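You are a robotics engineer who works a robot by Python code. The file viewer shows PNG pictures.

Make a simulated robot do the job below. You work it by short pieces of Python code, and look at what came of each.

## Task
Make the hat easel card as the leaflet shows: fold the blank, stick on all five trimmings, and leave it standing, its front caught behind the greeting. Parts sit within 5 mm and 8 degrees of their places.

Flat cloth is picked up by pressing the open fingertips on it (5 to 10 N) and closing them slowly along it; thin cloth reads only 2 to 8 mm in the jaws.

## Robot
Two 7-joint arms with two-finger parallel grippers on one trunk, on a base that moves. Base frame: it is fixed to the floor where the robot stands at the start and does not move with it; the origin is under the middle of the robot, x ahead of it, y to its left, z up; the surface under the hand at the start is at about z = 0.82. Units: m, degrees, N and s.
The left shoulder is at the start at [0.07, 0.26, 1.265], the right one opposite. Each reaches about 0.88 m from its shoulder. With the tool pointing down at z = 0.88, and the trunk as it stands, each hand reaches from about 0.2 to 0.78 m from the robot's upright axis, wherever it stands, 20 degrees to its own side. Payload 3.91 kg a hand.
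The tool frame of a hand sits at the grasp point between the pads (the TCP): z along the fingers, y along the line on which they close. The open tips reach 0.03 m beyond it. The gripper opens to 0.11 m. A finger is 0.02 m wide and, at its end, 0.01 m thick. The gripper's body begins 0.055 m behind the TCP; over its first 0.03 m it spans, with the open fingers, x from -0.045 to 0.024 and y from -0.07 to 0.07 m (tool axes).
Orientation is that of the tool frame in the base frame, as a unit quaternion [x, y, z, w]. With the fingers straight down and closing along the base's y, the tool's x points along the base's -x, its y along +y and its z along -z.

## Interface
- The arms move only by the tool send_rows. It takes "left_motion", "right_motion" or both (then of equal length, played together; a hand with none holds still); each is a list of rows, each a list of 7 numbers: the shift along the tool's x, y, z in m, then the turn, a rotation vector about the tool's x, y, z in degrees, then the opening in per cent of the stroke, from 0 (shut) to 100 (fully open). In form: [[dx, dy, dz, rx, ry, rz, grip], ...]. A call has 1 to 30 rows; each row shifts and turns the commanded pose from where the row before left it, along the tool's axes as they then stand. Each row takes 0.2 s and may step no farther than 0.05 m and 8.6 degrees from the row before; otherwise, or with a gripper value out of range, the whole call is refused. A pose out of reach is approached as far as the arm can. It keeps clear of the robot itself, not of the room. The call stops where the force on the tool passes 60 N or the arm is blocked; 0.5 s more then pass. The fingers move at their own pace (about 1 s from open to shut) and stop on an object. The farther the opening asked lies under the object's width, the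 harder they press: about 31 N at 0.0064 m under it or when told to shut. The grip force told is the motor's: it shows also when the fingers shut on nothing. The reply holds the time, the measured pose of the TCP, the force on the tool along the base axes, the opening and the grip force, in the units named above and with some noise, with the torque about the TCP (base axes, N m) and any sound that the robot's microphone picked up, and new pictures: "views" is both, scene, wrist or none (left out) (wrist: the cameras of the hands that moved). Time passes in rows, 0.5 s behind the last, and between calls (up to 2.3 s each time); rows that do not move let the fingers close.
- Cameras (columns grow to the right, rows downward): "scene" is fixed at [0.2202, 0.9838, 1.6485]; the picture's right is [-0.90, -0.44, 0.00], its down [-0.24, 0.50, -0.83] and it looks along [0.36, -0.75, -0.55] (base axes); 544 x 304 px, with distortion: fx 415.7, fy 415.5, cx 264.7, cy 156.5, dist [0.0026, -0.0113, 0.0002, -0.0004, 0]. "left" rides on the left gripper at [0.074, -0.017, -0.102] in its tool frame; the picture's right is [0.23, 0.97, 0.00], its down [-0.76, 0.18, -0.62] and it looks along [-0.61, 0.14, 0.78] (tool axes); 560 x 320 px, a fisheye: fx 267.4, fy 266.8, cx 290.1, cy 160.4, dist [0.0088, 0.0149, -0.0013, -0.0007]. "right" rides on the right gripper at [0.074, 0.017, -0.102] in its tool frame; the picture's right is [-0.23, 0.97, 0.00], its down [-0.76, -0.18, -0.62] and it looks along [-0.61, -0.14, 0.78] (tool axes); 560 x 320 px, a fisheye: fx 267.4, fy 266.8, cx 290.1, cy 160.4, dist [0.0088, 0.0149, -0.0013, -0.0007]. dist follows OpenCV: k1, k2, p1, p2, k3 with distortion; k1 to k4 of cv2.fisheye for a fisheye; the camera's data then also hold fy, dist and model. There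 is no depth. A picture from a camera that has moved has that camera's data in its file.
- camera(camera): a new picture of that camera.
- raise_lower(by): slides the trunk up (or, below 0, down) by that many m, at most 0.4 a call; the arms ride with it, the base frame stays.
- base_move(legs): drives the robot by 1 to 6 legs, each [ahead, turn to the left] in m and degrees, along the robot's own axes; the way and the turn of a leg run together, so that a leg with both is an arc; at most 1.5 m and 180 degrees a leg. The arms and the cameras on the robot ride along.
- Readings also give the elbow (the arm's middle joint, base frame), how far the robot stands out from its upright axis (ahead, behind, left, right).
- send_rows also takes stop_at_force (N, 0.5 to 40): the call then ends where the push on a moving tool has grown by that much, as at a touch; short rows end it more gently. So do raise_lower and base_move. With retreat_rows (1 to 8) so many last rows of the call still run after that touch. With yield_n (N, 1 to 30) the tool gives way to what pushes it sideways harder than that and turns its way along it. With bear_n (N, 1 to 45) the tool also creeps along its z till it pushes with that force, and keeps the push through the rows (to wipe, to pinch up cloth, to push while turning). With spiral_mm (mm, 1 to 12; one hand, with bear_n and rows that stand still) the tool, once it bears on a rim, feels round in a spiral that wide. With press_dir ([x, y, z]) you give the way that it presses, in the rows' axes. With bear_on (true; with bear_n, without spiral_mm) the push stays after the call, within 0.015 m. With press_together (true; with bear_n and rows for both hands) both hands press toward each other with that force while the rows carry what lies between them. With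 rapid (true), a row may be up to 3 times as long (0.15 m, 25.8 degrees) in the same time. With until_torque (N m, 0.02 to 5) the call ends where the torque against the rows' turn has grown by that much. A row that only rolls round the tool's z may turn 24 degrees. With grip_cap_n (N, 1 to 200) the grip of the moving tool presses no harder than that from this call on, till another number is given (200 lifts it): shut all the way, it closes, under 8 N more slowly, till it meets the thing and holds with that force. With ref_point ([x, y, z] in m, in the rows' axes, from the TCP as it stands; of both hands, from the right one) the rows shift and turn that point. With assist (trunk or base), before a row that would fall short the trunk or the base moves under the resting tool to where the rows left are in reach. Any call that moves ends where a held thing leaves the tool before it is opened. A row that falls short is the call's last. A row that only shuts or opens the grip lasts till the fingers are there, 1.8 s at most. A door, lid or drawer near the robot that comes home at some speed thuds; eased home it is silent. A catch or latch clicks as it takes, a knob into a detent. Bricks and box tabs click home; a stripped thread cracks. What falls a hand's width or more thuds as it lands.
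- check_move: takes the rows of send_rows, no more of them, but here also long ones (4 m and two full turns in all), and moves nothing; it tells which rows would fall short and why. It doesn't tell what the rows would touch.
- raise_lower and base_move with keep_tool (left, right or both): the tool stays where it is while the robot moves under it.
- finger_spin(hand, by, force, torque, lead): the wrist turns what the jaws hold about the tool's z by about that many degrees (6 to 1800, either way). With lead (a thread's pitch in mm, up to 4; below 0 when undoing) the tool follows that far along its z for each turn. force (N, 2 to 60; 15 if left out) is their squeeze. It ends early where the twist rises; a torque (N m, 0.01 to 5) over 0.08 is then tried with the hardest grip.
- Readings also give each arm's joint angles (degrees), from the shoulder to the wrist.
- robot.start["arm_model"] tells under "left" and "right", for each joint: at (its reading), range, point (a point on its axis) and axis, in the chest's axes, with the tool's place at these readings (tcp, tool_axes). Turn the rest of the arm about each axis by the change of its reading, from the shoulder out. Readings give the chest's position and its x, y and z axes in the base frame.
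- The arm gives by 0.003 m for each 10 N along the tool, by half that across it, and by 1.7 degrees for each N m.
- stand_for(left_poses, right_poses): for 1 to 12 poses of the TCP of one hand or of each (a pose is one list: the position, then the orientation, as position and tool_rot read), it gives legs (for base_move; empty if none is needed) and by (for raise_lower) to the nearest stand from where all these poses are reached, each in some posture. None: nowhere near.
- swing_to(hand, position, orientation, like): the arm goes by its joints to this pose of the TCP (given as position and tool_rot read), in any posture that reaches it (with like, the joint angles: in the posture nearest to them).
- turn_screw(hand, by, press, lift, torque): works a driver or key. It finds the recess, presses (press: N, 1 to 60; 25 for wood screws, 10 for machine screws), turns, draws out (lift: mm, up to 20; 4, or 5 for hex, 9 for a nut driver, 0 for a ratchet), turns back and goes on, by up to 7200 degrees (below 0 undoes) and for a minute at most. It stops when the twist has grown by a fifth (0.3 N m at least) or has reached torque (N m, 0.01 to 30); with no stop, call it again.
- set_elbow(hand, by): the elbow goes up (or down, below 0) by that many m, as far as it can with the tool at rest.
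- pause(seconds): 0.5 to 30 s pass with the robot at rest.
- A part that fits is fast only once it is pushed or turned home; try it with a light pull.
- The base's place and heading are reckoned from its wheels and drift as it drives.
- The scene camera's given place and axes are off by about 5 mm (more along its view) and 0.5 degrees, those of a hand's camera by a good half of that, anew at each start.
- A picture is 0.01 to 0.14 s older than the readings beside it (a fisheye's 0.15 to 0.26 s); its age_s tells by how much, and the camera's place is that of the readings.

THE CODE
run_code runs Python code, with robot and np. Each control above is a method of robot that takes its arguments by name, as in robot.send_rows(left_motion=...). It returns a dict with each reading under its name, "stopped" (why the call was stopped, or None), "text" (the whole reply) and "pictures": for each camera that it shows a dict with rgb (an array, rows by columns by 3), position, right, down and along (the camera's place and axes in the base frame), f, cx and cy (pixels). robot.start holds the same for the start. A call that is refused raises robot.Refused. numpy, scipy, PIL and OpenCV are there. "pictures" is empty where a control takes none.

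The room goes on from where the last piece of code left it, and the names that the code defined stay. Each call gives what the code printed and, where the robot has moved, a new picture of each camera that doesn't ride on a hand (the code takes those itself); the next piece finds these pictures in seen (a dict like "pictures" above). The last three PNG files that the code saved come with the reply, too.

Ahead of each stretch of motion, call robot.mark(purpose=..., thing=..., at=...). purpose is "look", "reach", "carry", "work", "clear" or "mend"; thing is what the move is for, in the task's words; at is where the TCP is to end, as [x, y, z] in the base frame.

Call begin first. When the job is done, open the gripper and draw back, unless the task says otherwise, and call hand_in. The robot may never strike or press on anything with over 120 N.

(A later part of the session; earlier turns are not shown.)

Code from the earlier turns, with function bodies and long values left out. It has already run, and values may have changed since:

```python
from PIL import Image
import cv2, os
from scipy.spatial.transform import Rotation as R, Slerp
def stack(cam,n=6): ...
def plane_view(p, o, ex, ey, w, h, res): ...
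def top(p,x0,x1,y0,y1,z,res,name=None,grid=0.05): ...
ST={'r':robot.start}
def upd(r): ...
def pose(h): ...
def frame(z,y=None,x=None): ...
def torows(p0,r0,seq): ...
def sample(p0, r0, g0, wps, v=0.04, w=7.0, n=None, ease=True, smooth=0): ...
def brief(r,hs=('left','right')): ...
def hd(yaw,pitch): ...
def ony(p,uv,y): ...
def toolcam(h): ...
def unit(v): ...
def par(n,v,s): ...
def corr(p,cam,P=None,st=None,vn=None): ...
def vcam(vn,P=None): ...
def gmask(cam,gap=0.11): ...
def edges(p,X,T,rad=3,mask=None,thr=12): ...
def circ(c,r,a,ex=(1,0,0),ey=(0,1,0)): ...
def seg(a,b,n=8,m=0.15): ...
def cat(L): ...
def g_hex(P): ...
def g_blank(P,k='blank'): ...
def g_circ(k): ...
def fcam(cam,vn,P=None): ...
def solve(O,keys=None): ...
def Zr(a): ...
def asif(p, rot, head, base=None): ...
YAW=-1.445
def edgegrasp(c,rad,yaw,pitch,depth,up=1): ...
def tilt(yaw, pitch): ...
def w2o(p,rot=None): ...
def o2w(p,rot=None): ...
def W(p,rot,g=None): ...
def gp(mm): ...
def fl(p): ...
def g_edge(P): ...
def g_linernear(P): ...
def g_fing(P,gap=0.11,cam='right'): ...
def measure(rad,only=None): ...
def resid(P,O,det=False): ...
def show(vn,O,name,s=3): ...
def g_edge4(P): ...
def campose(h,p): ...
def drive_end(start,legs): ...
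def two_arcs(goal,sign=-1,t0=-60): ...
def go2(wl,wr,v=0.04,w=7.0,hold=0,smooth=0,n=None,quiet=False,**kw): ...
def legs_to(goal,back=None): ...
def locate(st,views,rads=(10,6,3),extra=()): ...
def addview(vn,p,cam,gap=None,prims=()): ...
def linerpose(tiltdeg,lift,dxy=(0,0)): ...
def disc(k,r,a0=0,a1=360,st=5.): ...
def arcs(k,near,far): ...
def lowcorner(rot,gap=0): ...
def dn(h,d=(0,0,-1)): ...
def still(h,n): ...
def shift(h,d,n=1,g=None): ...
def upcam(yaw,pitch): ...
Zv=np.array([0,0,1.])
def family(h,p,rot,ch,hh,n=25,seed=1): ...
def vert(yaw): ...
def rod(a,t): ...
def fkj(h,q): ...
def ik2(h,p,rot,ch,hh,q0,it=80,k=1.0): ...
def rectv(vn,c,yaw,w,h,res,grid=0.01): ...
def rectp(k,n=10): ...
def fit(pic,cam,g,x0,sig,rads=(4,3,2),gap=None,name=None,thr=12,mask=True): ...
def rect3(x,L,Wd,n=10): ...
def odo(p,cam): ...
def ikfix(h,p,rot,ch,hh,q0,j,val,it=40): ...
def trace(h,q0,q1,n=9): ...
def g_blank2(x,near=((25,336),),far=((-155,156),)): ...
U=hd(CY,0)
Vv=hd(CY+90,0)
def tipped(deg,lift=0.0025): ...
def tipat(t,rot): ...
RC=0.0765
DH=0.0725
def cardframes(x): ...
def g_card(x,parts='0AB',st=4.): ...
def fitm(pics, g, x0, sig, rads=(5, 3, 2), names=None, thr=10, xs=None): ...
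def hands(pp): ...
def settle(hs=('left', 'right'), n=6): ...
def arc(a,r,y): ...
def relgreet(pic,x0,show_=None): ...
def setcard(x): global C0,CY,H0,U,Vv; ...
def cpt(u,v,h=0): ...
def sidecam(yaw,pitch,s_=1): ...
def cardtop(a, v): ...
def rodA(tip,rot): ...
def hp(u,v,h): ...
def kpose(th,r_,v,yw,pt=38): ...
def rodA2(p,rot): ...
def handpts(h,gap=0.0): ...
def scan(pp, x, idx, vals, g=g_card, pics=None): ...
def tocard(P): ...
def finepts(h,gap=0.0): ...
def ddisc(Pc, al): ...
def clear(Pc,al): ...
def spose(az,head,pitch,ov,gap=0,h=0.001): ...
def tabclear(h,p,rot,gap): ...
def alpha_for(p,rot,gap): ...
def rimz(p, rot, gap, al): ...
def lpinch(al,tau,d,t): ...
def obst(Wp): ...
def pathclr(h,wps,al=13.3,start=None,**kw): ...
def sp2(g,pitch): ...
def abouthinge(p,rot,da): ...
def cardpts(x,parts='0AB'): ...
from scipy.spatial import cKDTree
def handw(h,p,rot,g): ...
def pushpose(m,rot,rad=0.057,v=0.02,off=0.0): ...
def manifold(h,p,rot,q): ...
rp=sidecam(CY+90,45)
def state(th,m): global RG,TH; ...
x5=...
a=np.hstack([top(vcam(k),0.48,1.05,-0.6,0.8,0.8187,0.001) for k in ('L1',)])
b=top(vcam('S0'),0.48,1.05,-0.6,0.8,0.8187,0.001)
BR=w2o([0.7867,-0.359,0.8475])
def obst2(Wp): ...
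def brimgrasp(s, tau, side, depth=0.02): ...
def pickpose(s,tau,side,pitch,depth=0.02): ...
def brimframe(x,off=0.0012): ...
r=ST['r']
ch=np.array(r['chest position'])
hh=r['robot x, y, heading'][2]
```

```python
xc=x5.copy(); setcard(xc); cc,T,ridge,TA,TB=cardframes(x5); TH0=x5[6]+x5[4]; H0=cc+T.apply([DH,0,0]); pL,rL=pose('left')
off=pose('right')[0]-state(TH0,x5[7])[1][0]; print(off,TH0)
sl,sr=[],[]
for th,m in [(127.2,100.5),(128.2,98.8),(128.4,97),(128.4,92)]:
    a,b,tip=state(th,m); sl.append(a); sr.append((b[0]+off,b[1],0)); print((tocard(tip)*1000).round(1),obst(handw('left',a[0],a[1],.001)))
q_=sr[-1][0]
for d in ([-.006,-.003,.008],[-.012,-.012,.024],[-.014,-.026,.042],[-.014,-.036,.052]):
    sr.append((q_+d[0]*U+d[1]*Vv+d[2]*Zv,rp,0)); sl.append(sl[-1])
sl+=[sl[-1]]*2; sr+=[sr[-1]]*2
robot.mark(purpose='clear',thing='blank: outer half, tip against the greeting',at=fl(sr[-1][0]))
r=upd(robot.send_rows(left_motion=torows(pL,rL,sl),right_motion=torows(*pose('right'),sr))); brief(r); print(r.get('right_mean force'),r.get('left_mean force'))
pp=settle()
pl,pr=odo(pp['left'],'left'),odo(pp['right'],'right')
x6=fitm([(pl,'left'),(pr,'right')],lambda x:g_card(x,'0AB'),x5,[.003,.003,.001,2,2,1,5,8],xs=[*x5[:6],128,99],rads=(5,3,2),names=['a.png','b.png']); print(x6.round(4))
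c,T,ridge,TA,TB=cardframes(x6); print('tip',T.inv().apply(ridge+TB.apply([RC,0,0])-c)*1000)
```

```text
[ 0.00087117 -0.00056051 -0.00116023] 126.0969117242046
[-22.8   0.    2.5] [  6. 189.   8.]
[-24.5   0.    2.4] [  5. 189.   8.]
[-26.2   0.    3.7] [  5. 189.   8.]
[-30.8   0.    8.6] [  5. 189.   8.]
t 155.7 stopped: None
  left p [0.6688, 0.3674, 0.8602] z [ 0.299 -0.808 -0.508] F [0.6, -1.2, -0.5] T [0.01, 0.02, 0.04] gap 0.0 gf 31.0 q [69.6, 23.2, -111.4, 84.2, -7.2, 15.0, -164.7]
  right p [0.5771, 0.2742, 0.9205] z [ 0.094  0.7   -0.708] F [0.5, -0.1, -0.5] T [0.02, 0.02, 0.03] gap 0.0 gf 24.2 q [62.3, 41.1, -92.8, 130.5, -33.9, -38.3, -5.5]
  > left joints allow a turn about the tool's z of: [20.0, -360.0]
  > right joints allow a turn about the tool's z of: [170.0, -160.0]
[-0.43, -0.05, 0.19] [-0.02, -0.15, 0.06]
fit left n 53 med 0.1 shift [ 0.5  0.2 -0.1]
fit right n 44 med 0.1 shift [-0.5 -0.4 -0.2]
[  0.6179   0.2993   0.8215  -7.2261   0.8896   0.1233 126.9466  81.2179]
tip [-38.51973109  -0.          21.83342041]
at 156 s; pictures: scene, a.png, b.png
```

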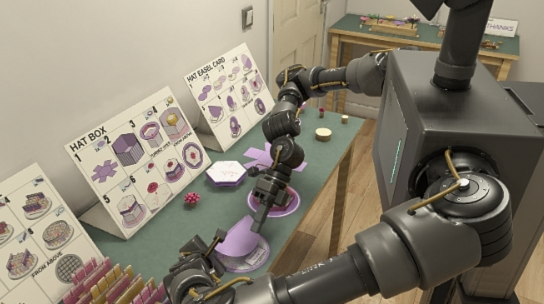

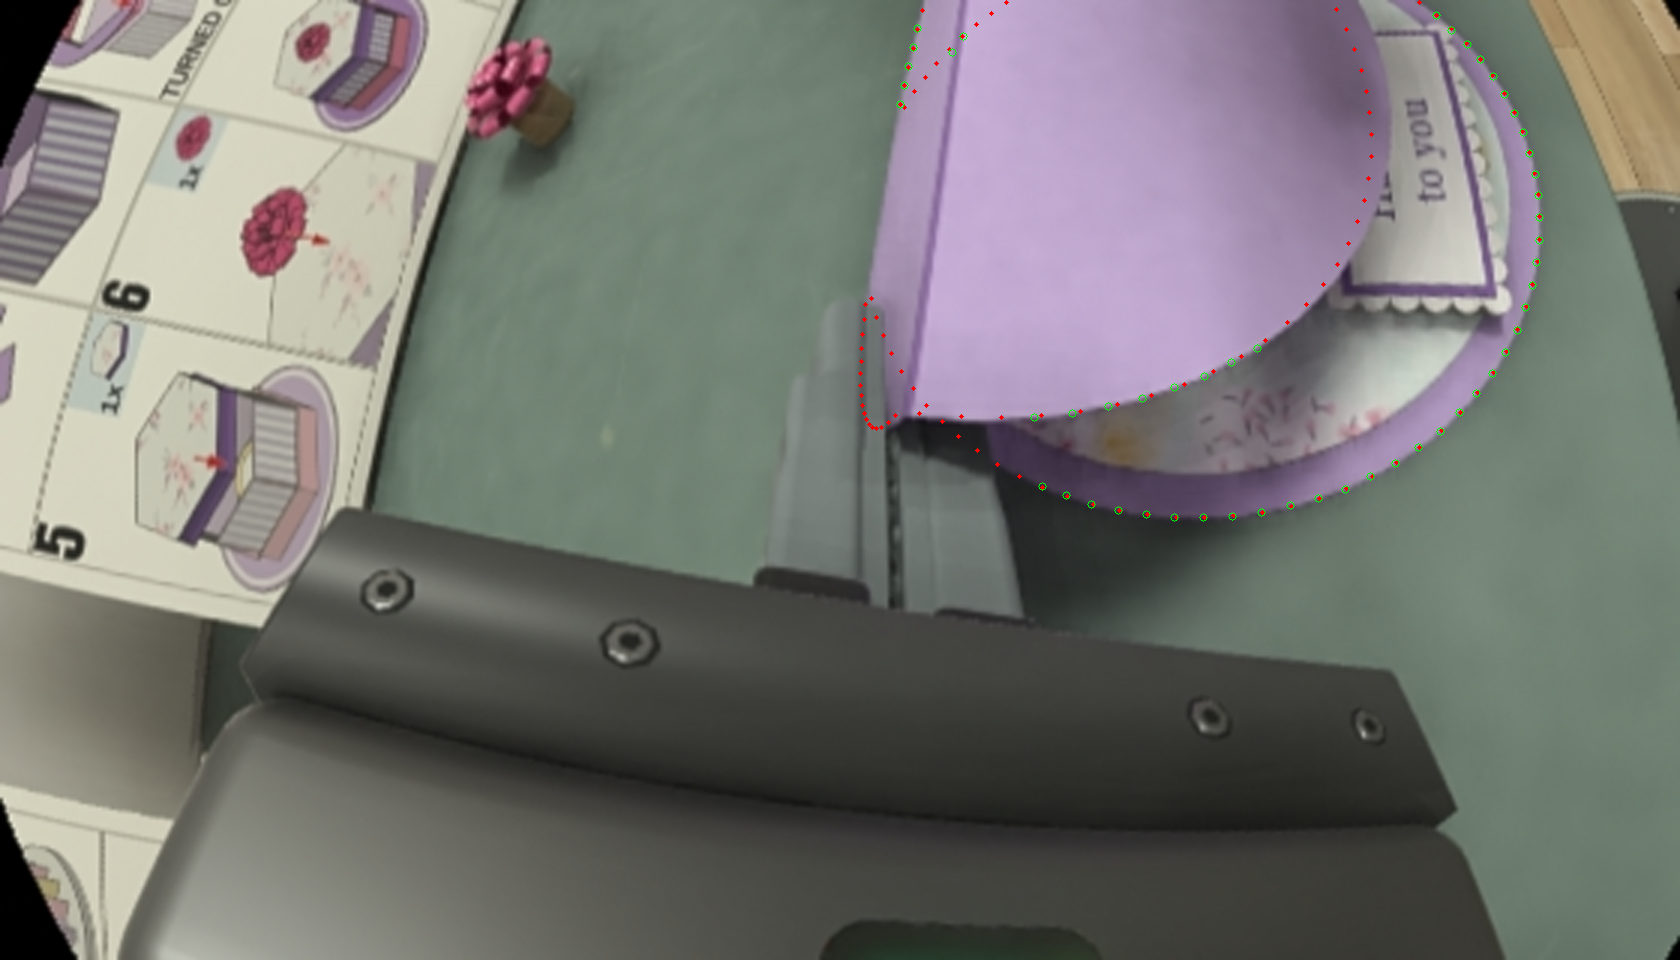

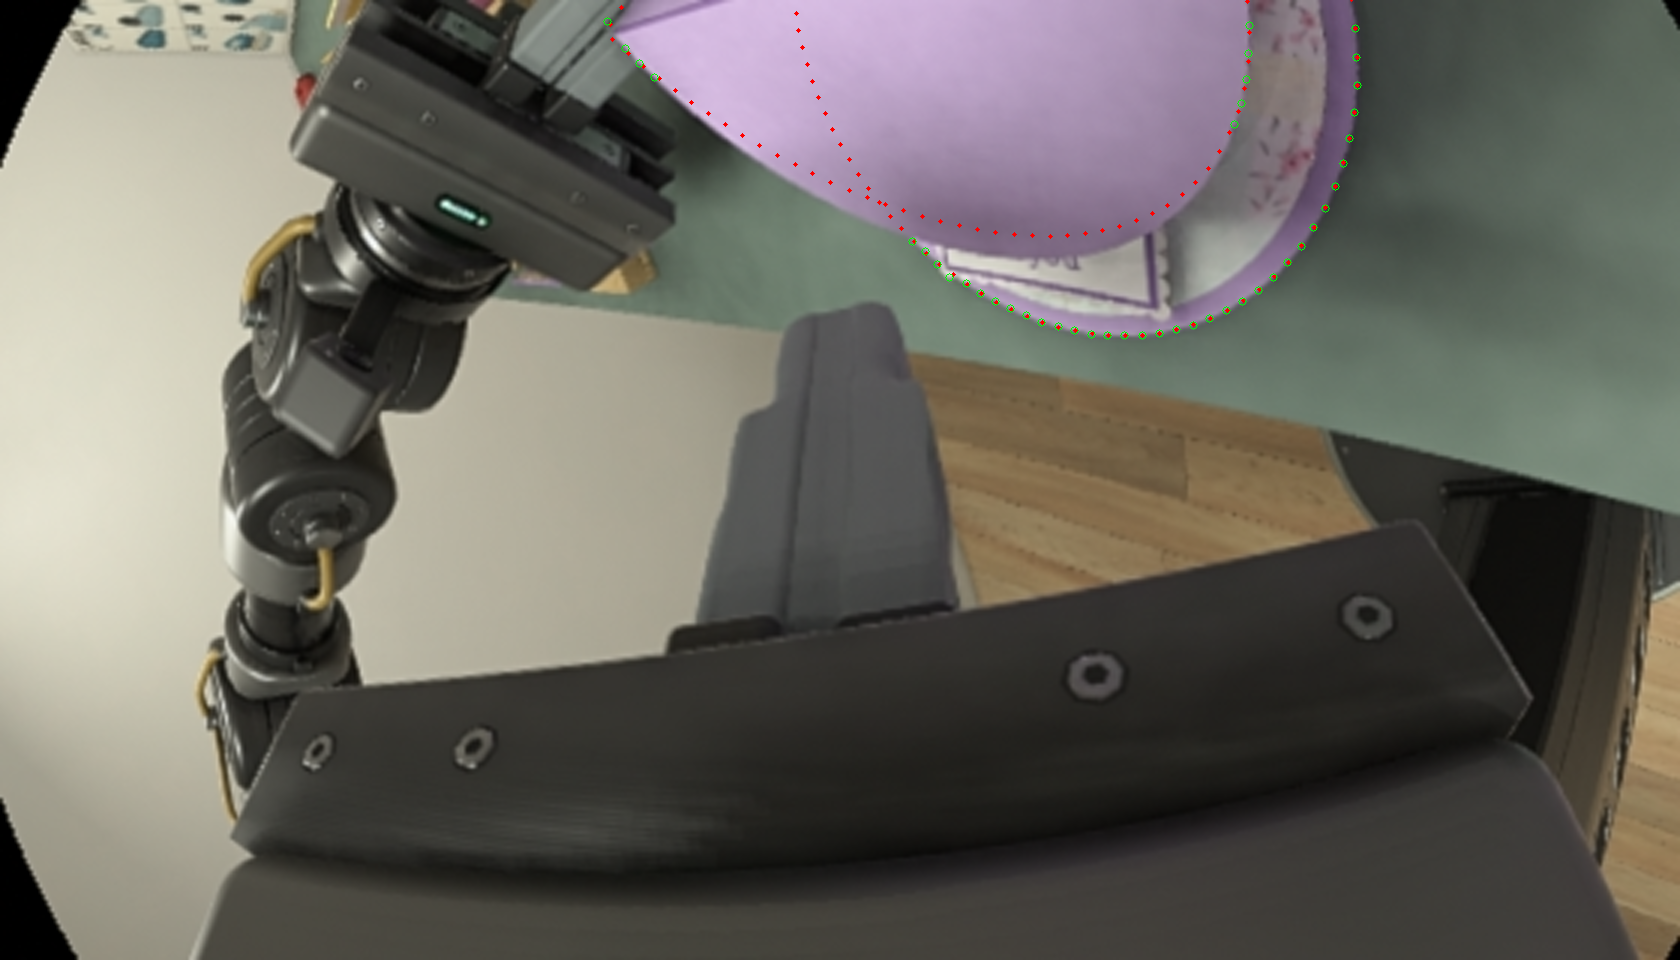

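```python
x6=fitm([(pl,'left'),(pr,'right')],lambda x:g_card(x,'0AB'),x5,[.003,.003,.001,2,2,1,5,40],xs=[*x6[:7],74],rads=(7,5,3,2)); print(x6.round(4))
c,T,ridge,TA,TB=cardframes(x6); print('tip',T.inv().apply(ridge+TB.apply([RC,0,0])-c)*1000)
sco=odo(stack('scene',8),'scene')
def cardtop(p,x,h,res=0.00025,half=0.085):
    c,T,_,_,_=cardframes(x); im=plane_view(p,c+T.apply([half,half,h]),T.apply([0,-1,0]),T.apply([-1,0,0]),2*half,2*half,res).copy()
    f=lambda u,v:(int(round((half-v)/res)),int(round((half-u)/res)))
    cv2.rectangle(im,f(-.0246,.031),f(-.0506,-.031),(255,0,0),1); return im
Image.fromarray(np.hstack([cardtop(p,x6,0.0075) for p in (pl,pr)])).save('a.png')
Image.fromarray(np.hstack([cv2.resize(pp['left']['rgb'][0:160,400:540],None,fx=5,fy=5,interpolation=cv2.INTER_CUBIC),cv2.resize(pp['right']['rgb'][0:160,280:460],None,fx=5,fy=5,interpolation=cv2.INTER_CUBIC)])).save('b.png')
Image.fromarray(cv2.resize(sco['rgb'][200:290,190:310],None,fx=9,fy=9,interpolation=cv2.INTER_CUBIC)).save('s.png')
```

```text
fit left n 69 med 0.12 shift [ 0.3  0.3 -0.4]
fit right n 78 med 0.1 shift [-0.2 -0.5  0.5]
[  0.6178   0.2995   0.8211  -6.779    0.4427   0.1618 127.6691  75.2999]
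tip [-42.23952756  -0.          27.53475581]
at 156 s; pictures: a.png, b.png, s.png
```

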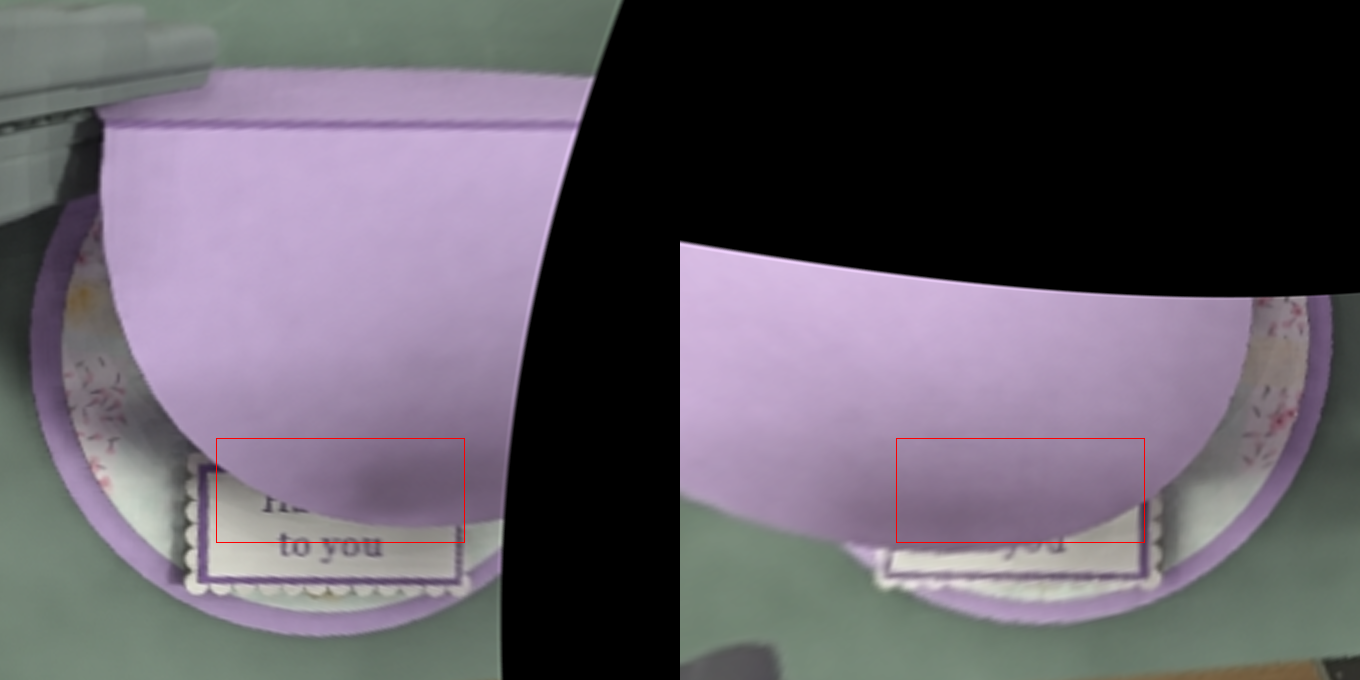

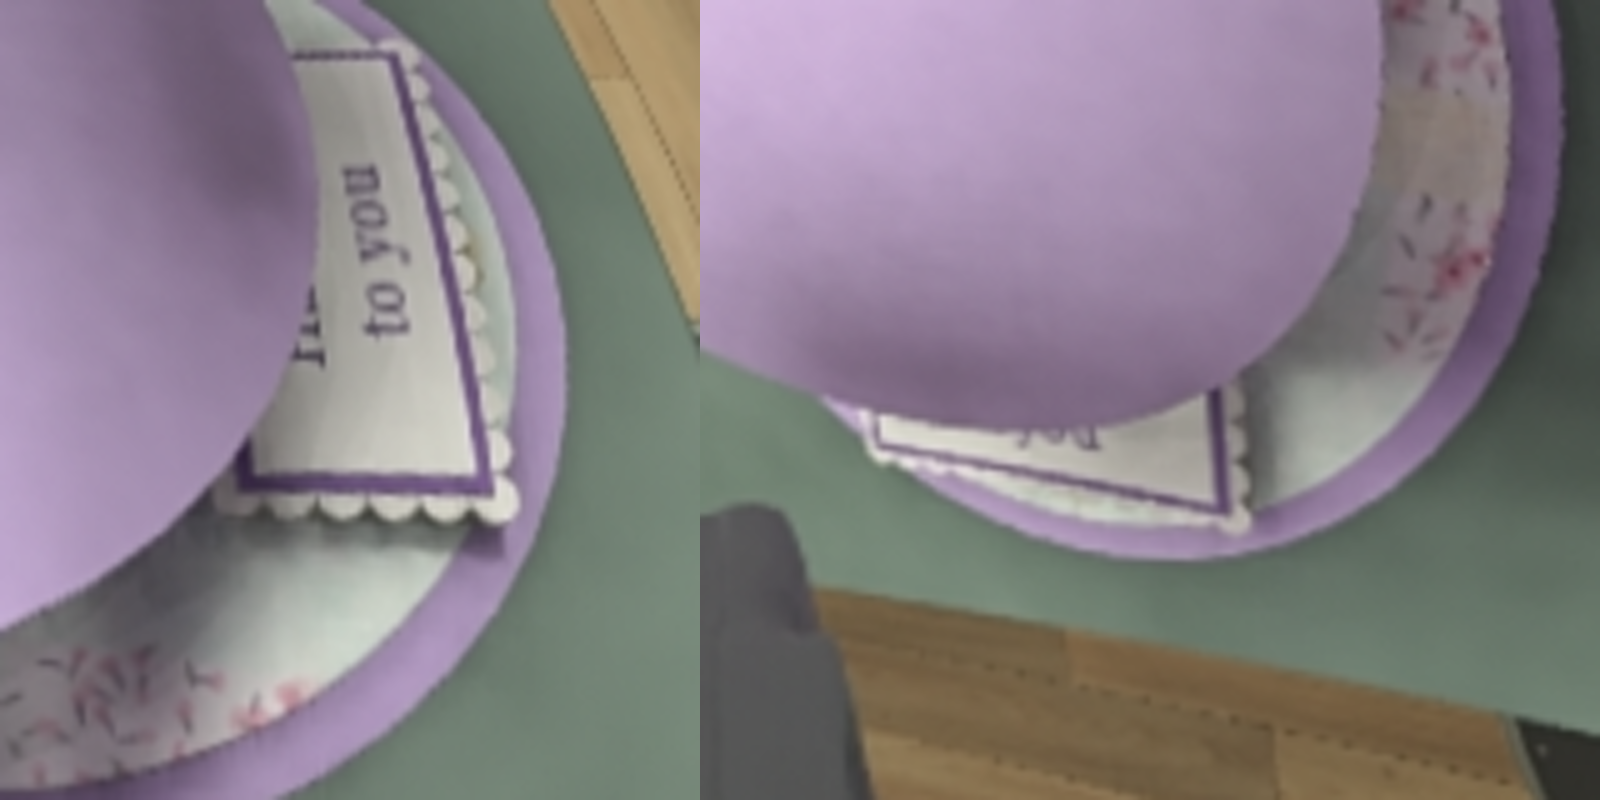

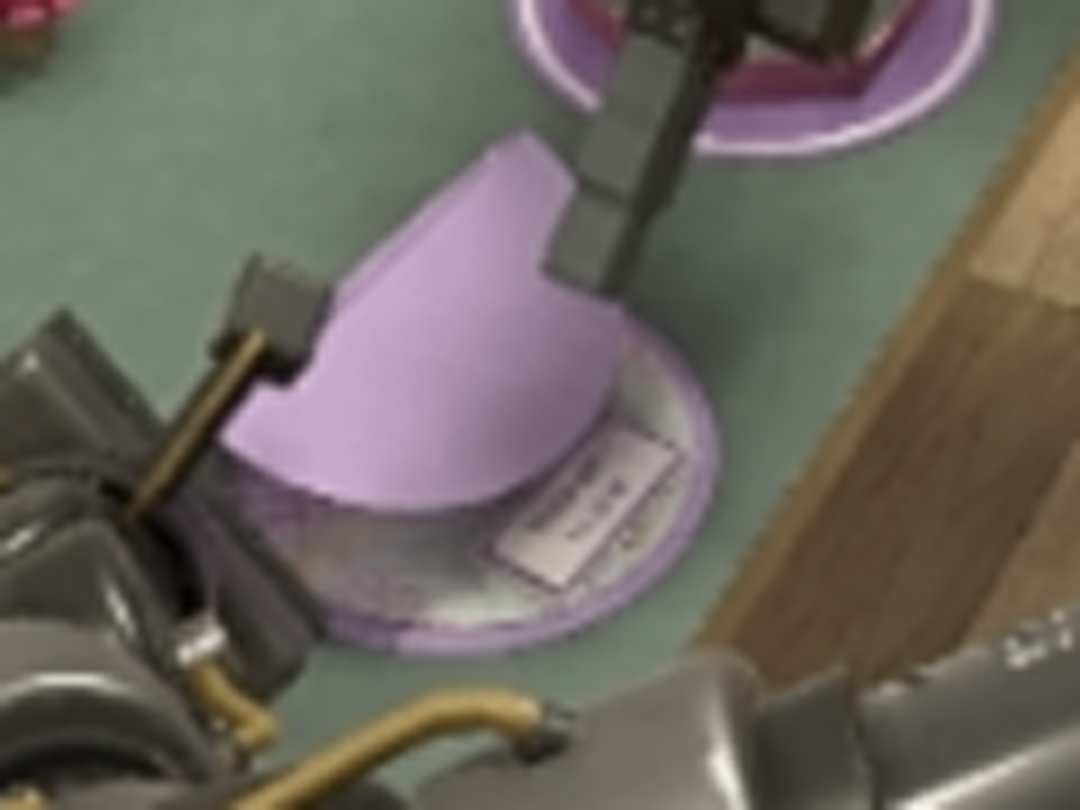

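```python
o=np.array([0.9075,-0.098,0.8187]); ex=hd(YAW-90,0); up=hd(YAW,-60)
ims=[plane_view(vcam(k),o+up*0.33-ex*0.01,ex,-up,0.45,0.34,0.00028) for k in ('R2','R3')]
Image.fromarray(ims[0]).save('a.png'); Image.fromarray(ims[1]).save('b.png')
c,T,_,_,_=cardframes(x6)
for p,cam in ((pl,'left'),(pr,'right')):
    xb=fitm([(p,cam)],lambda x:g_card(x,'0'),x6,[.002,.002,.0005,.1,.3,.3,1,1],rads=(2,2)); c,T,_,_,_=cardframes(xb)
    def gl(z):
        X,Tn=circ([z[0],z[1],0.001],0.0695,np.arange(60,300,3.)); return T.apply(X)+c,T.apply(Tn)
    print(cam,fit(p,cam,gl,[0,0],[.003,.003],rads=(3,2,1.5))*1000)
```

```text
fit left n 40 med 0.09 shift [0.1 0.1 0. ]
fit n 49 med 0.11
left [-0.42253508 -1.24893829]
fit right n 36 med 0.1 shift [-0.1 -0.1  0. ]
fit n 41 med 0.14
right [-0.20809713 -0.95700471]
at 156 s; pictures: a.png, b.png
```

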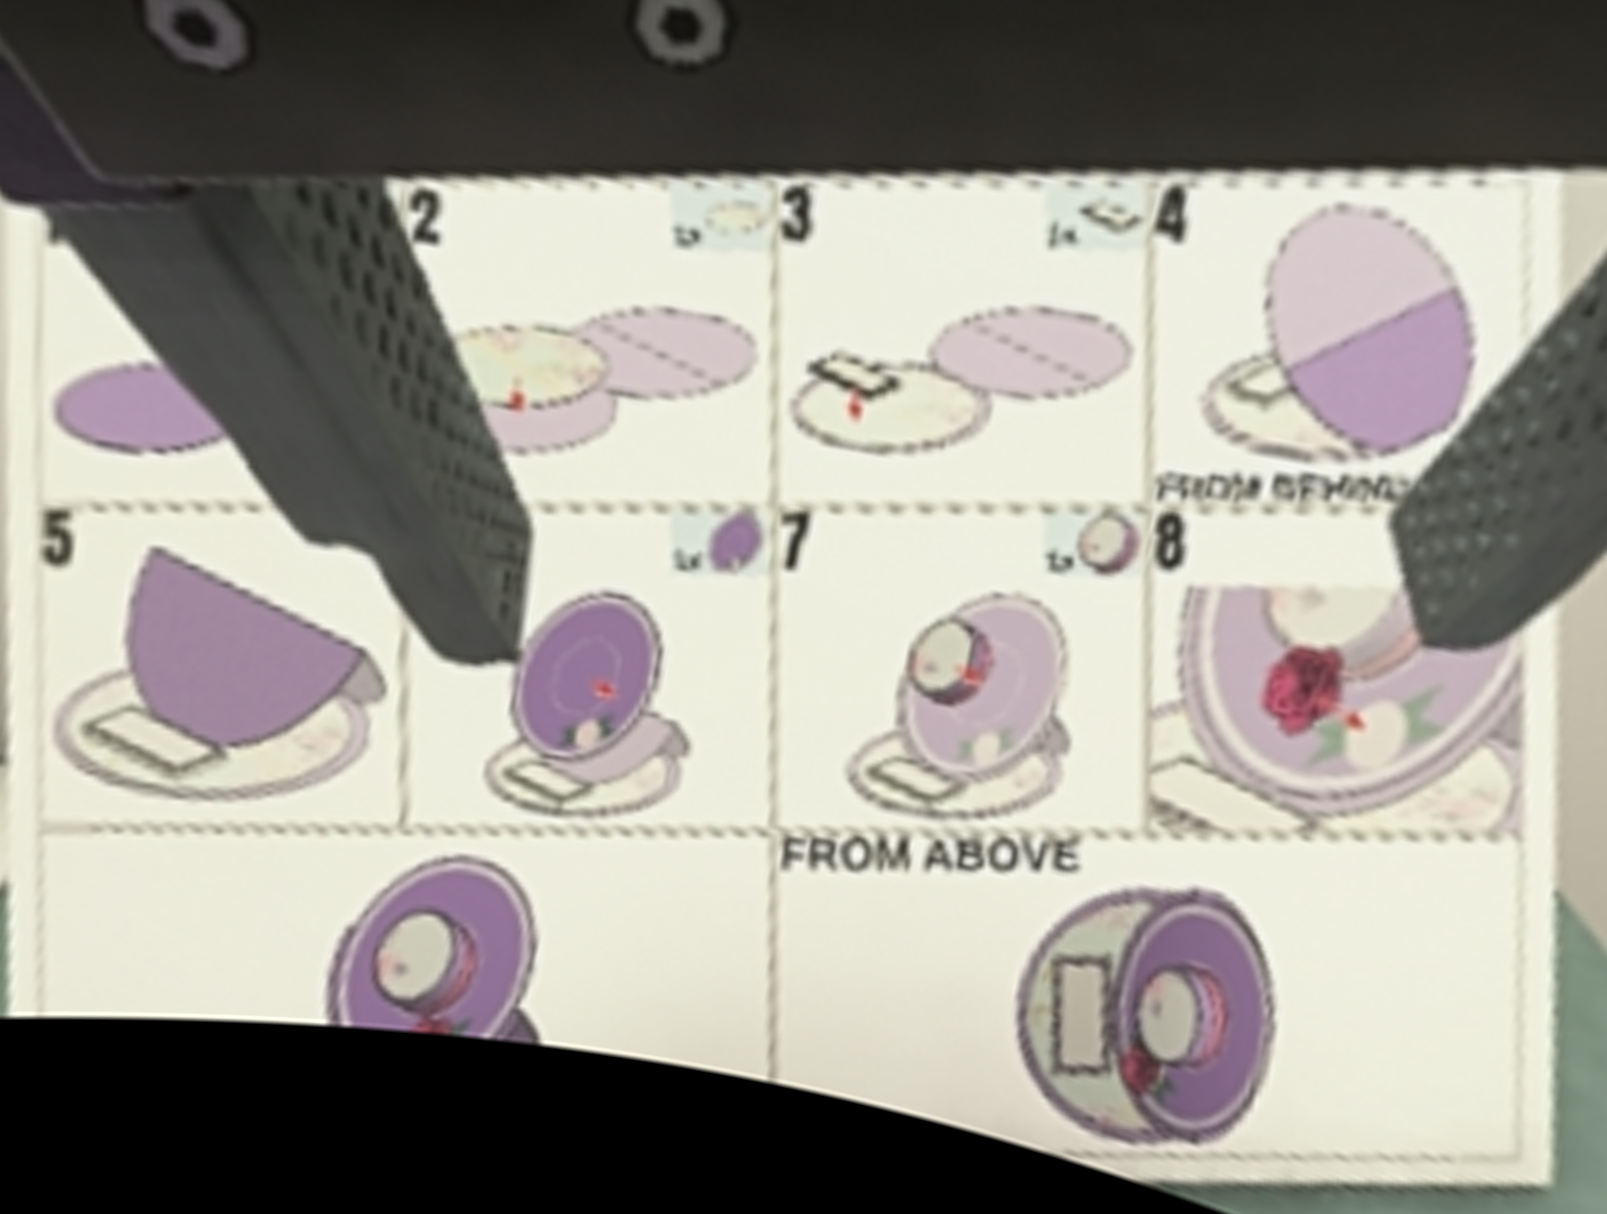

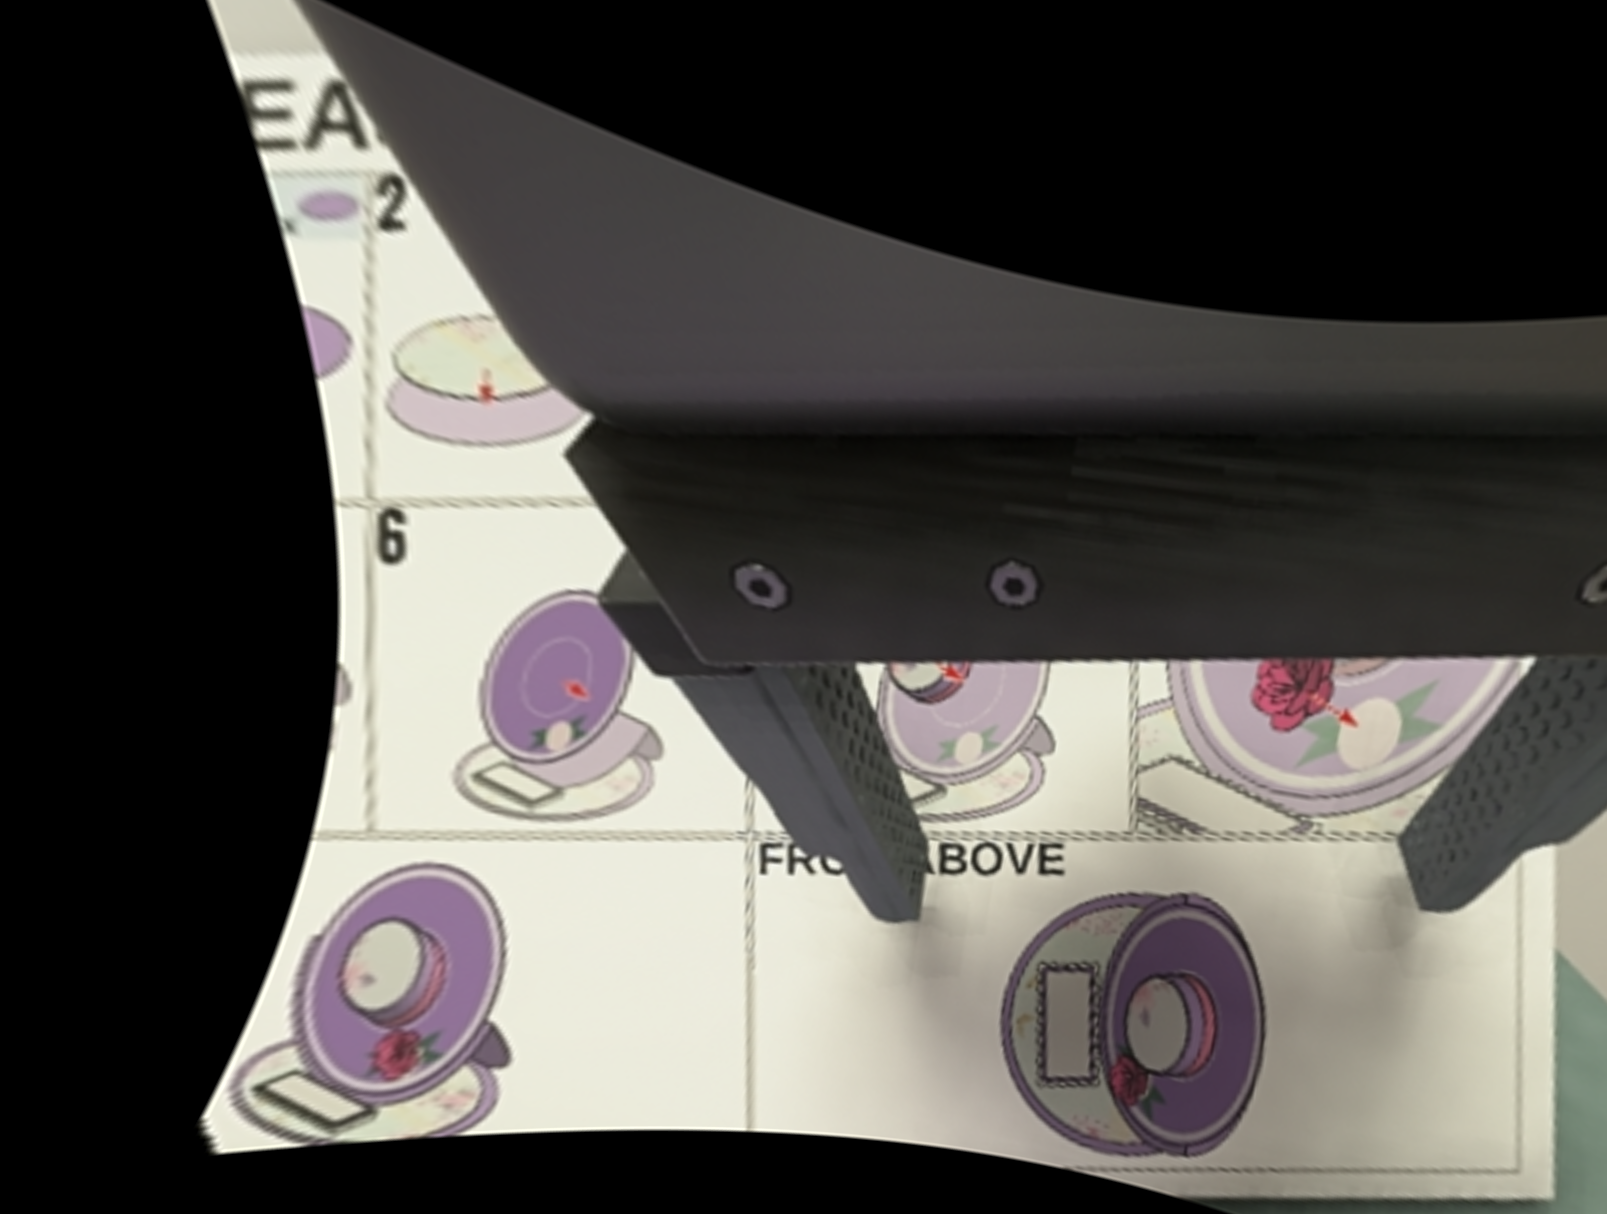

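```python
import linecache
ks=[k for k in linecache.cache if str(k).startswith('code')]
ks.sort(key=lambda k:int(k[4:]))
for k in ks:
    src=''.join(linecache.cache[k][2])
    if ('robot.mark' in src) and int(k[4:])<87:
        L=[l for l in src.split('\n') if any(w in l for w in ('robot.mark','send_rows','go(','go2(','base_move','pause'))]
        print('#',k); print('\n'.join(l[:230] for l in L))
```

```text
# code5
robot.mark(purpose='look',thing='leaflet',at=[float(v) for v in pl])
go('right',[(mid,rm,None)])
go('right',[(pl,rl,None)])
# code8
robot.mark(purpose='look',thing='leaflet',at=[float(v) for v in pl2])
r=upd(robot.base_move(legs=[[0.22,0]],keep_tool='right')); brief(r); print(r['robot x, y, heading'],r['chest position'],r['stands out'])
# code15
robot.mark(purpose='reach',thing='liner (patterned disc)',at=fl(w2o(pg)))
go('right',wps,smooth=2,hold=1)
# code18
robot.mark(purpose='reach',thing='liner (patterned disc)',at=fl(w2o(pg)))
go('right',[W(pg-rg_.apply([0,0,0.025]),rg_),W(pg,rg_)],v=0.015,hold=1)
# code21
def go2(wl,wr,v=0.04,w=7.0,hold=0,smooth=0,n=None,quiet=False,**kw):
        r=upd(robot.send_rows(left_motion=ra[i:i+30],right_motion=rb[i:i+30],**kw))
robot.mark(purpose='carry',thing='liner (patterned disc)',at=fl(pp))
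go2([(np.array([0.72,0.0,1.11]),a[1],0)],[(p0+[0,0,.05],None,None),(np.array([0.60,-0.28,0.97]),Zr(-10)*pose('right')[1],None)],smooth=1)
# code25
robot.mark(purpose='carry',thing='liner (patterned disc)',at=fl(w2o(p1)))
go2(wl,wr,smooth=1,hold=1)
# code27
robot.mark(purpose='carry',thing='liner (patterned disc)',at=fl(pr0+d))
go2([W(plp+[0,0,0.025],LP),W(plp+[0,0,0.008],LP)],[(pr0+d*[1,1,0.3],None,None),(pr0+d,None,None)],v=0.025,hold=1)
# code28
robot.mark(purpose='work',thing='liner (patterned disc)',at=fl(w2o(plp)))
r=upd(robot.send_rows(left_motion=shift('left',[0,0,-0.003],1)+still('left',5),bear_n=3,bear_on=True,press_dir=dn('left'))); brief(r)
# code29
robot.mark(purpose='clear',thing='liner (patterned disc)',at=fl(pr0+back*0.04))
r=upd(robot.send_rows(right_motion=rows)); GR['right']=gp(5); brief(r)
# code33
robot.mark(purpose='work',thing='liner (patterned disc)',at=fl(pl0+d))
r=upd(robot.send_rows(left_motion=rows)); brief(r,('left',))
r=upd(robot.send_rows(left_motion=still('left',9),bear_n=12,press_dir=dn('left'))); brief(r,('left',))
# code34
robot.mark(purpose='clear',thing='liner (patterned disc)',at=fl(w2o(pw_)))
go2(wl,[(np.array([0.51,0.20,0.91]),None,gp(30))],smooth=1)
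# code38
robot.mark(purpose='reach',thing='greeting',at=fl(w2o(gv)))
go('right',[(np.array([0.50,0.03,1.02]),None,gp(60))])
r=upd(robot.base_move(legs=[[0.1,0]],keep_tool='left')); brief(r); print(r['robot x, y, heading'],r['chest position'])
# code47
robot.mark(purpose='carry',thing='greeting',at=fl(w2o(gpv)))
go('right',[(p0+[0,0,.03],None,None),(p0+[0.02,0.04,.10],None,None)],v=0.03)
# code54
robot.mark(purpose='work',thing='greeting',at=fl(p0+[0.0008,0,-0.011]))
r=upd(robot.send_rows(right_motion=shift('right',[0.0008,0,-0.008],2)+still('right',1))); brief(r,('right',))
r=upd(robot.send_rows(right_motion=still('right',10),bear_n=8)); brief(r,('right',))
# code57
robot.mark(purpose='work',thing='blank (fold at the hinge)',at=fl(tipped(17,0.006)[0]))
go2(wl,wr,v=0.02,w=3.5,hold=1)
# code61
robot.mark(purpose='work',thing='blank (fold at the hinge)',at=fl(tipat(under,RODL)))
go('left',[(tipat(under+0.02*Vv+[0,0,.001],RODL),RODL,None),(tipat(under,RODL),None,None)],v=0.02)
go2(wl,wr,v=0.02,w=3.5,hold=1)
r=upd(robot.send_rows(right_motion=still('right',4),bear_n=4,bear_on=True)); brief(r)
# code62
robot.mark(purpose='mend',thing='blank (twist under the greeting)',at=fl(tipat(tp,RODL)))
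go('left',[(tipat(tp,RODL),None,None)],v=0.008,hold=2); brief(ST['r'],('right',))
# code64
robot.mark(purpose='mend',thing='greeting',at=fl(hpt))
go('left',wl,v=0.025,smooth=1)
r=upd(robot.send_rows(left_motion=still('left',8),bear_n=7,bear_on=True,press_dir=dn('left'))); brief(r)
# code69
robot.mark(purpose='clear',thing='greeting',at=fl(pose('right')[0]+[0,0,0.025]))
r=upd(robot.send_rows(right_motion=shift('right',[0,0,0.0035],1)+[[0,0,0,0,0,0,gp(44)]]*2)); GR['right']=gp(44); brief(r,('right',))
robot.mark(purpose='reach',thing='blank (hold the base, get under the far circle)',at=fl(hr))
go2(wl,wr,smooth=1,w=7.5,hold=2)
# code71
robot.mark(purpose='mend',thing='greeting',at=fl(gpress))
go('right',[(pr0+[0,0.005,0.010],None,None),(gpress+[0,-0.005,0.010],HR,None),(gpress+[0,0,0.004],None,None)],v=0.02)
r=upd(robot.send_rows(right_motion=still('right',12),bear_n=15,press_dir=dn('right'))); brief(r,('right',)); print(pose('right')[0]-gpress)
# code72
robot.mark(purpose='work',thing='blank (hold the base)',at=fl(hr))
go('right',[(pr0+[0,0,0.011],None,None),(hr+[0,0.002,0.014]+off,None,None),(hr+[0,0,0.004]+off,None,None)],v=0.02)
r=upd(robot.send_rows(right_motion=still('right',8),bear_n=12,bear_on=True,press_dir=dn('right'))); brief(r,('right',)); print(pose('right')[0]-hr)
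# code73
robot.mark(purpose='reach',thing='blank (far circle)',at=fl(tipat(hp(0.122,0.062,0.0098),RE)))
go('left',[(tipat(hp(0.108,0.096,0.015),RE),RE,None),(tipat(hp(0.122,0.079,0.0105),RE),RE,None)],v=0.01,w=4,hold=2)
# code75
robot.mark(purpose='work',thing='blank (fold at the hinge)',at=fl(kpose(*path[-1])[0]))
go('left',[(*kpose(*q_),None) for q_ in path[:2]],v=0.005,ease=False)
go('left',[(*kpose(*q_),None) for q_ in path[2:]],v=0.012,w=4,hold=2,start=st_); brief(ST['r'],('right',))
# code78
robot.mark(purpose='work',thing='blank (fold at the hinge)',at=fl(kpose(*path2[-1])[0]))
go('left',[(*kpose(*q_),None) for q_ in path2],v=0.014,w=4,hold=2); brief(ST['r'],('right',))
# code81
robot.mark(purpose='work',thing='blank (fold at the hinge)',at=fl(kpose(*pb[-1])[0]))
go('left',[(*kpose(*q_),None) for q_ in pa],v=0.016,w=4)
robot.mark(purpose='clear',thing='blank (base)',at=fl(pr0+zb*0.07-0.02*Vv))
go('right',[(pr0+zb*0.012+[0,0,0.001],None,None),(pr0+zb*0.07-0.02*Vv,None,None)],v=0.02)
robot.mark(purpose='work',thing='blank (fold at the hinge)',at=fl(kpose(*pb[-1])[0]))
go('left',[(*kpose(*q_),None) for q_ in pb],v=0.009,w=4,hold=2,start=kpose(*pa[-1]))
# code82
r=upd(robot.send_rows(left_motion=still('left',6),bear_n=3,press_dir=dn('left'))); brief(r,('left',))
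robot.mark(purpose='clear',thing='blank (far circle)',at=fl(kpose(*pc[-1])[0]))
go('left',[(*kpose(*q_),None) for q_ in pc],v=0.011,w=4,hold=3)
at 156 s; pictures: none, as the robot has not moved
```

```python
xc=x6.copy(); setcard(xc); cc,T,ridge,TA,TB=cardframes(x6); TH0=x6[6]+x6[4]; H0=cc+T.apply([DH,0,0]); pL,rL=pose('left')
def edgeat(u,v,h,rot=None):
    rot=rp if rot is None else rot
    return cpt(u,v,h)-rot.apply([0,.0102,.03])
pr0=pose('right')[0]; print(tocard(pr0+rp.apply([0,.0102,.03]))*1000)
wr=[(edgeat(-.062,-.012,.062),rp,0),(edgeat(-.079,-.002,.03),rp,0),(edgeat(-.079,.002,.008),rp,0)]
wl=[(*abouthinge(pL,rL,(TH0-110)*k),0) for k in (.25,.5,.75,1)]
n=8; sl=sample(pL,rL,0,wl,n=n); sr=sample(pr0,pose('right')[1],0,wr,n=n,smooth=1)
for a,b in zip(sl,sr):
    x=x6.copy(); x[6]=x6[6]-np.degrees((a[1]*rL.inv()).magnitude()); Wr=handw('right',b[0],b[1],0)
    print(round(x[6]),round(cKDTree(cardpts(x,'AB')).query(Wr)[0].min()*1000),obst2(Wr))
print(robot.check_move(left_motion=torows(pL,rL,sl),right_motion=torows(*pose('right'),sr))['text'])
robot.mark(purpose='mend',thing='greeting (pushed out of place)',at=fl(sr[-1][0]))
r=upd(robot.send_rows(left_motion=torows(pL,rL,sl+[sl[-1]]*2),right_motion=torows(*pose('right'),sr+[sr[-1]]*2))); brief(r)
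pp=settle()
pl,pr=odo(pp['left'],'left'),odo(pp['right'],'right')
x7=fitm([(pl,'left'),(pr,'right')],lambda x:g_card(x,'0AB'),x6,[.003,.003,.001,2,4,1,20,8],xs=[*x6[:6],110,75],rads=(6,4,2),names=['a.png','b.png']); print(x7.round(4))
Image.fromarray(np.hstack([cardtop(p,x7,0.0075) for p in (pl,pr)])).save('c.png')
```

```text
[-37.61765927 -15.99350089  71.8743074 ]
126 33 {'table': 70, 'rack': 208, 'leaf': 284, 'ring': 88, 'lid': 150, 'pom': 177}
124 28 {'table': 65, 'rack': 204, 'leaf': 290, 'ring': 88, 'lid': 154, 'pom': 182}
121 22 {'table': 58, 'rack': 200, 'leaf': 294, 'ring': 87, 'lid': 158, 'pom': 186}
119 23 {'table': 49, 'rack': 195, 'leaf': 294, 'ring': 86, 'lid': 160, 'pom': 187}
116 30 {'table': 38, 'rack': 191, 'leaf': 293, 'ring': 83, 'lid': 161, 'pom': 188}
113 36 {'table': 27, 'rack': 188, 'leaf': 290, 'ring': 78, 'lid': 160, 'pom': 187}
111 34 {'table': 16, 'rack': 186, 'leaf': 286, 'ring': 71, 'lid': 158, 'pom': 185}
110 27 {'table': 9, 'rack': 185, 'leaf': 282, 'ring': 66, 'lid': 155, 'pom': 184}
every row is in reach
t 158.0 stopped: None
  left p [0.6828, 0.3664, 0.8676] z [ 0.132 -0.783 -0.608] F [0.1, -0.3, 0.5] T [0.01, 0.05, 0.04] gap 0.0 gf 31.0 q [74.6, 17.7, -110.9, 76.6, -19.9, 24.6, -149.9]
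  right p [0.539, 0.2961, 0.8569] z [ 0.086  0.703 -0.706] F [0.1, 0.0, 0.1] T [-0.02, -0.01, -0.02] gap 0.0 gf 24.7 q [49.9, 36.2, -93.7, 124.5, -22.3, -43.3, -21.4]
  > left joints allow a turn about the tool's z of: [40.0, -360.0]
  > right joints allow a turn about the tool's z of: [200.0, -150.0]
fit left n 62 med 0.11 shift [-0.3 -0.3  0.5]
fit right n 57 med 0.1 shift [ 0.3  0.4 -0.5]
[  0.6179   0.2987   0.821   -6.3399   0.6588   0.5397 109.5823  75.4208]
at 158 s; pictures: scene, a.png, b.png, c.png
```

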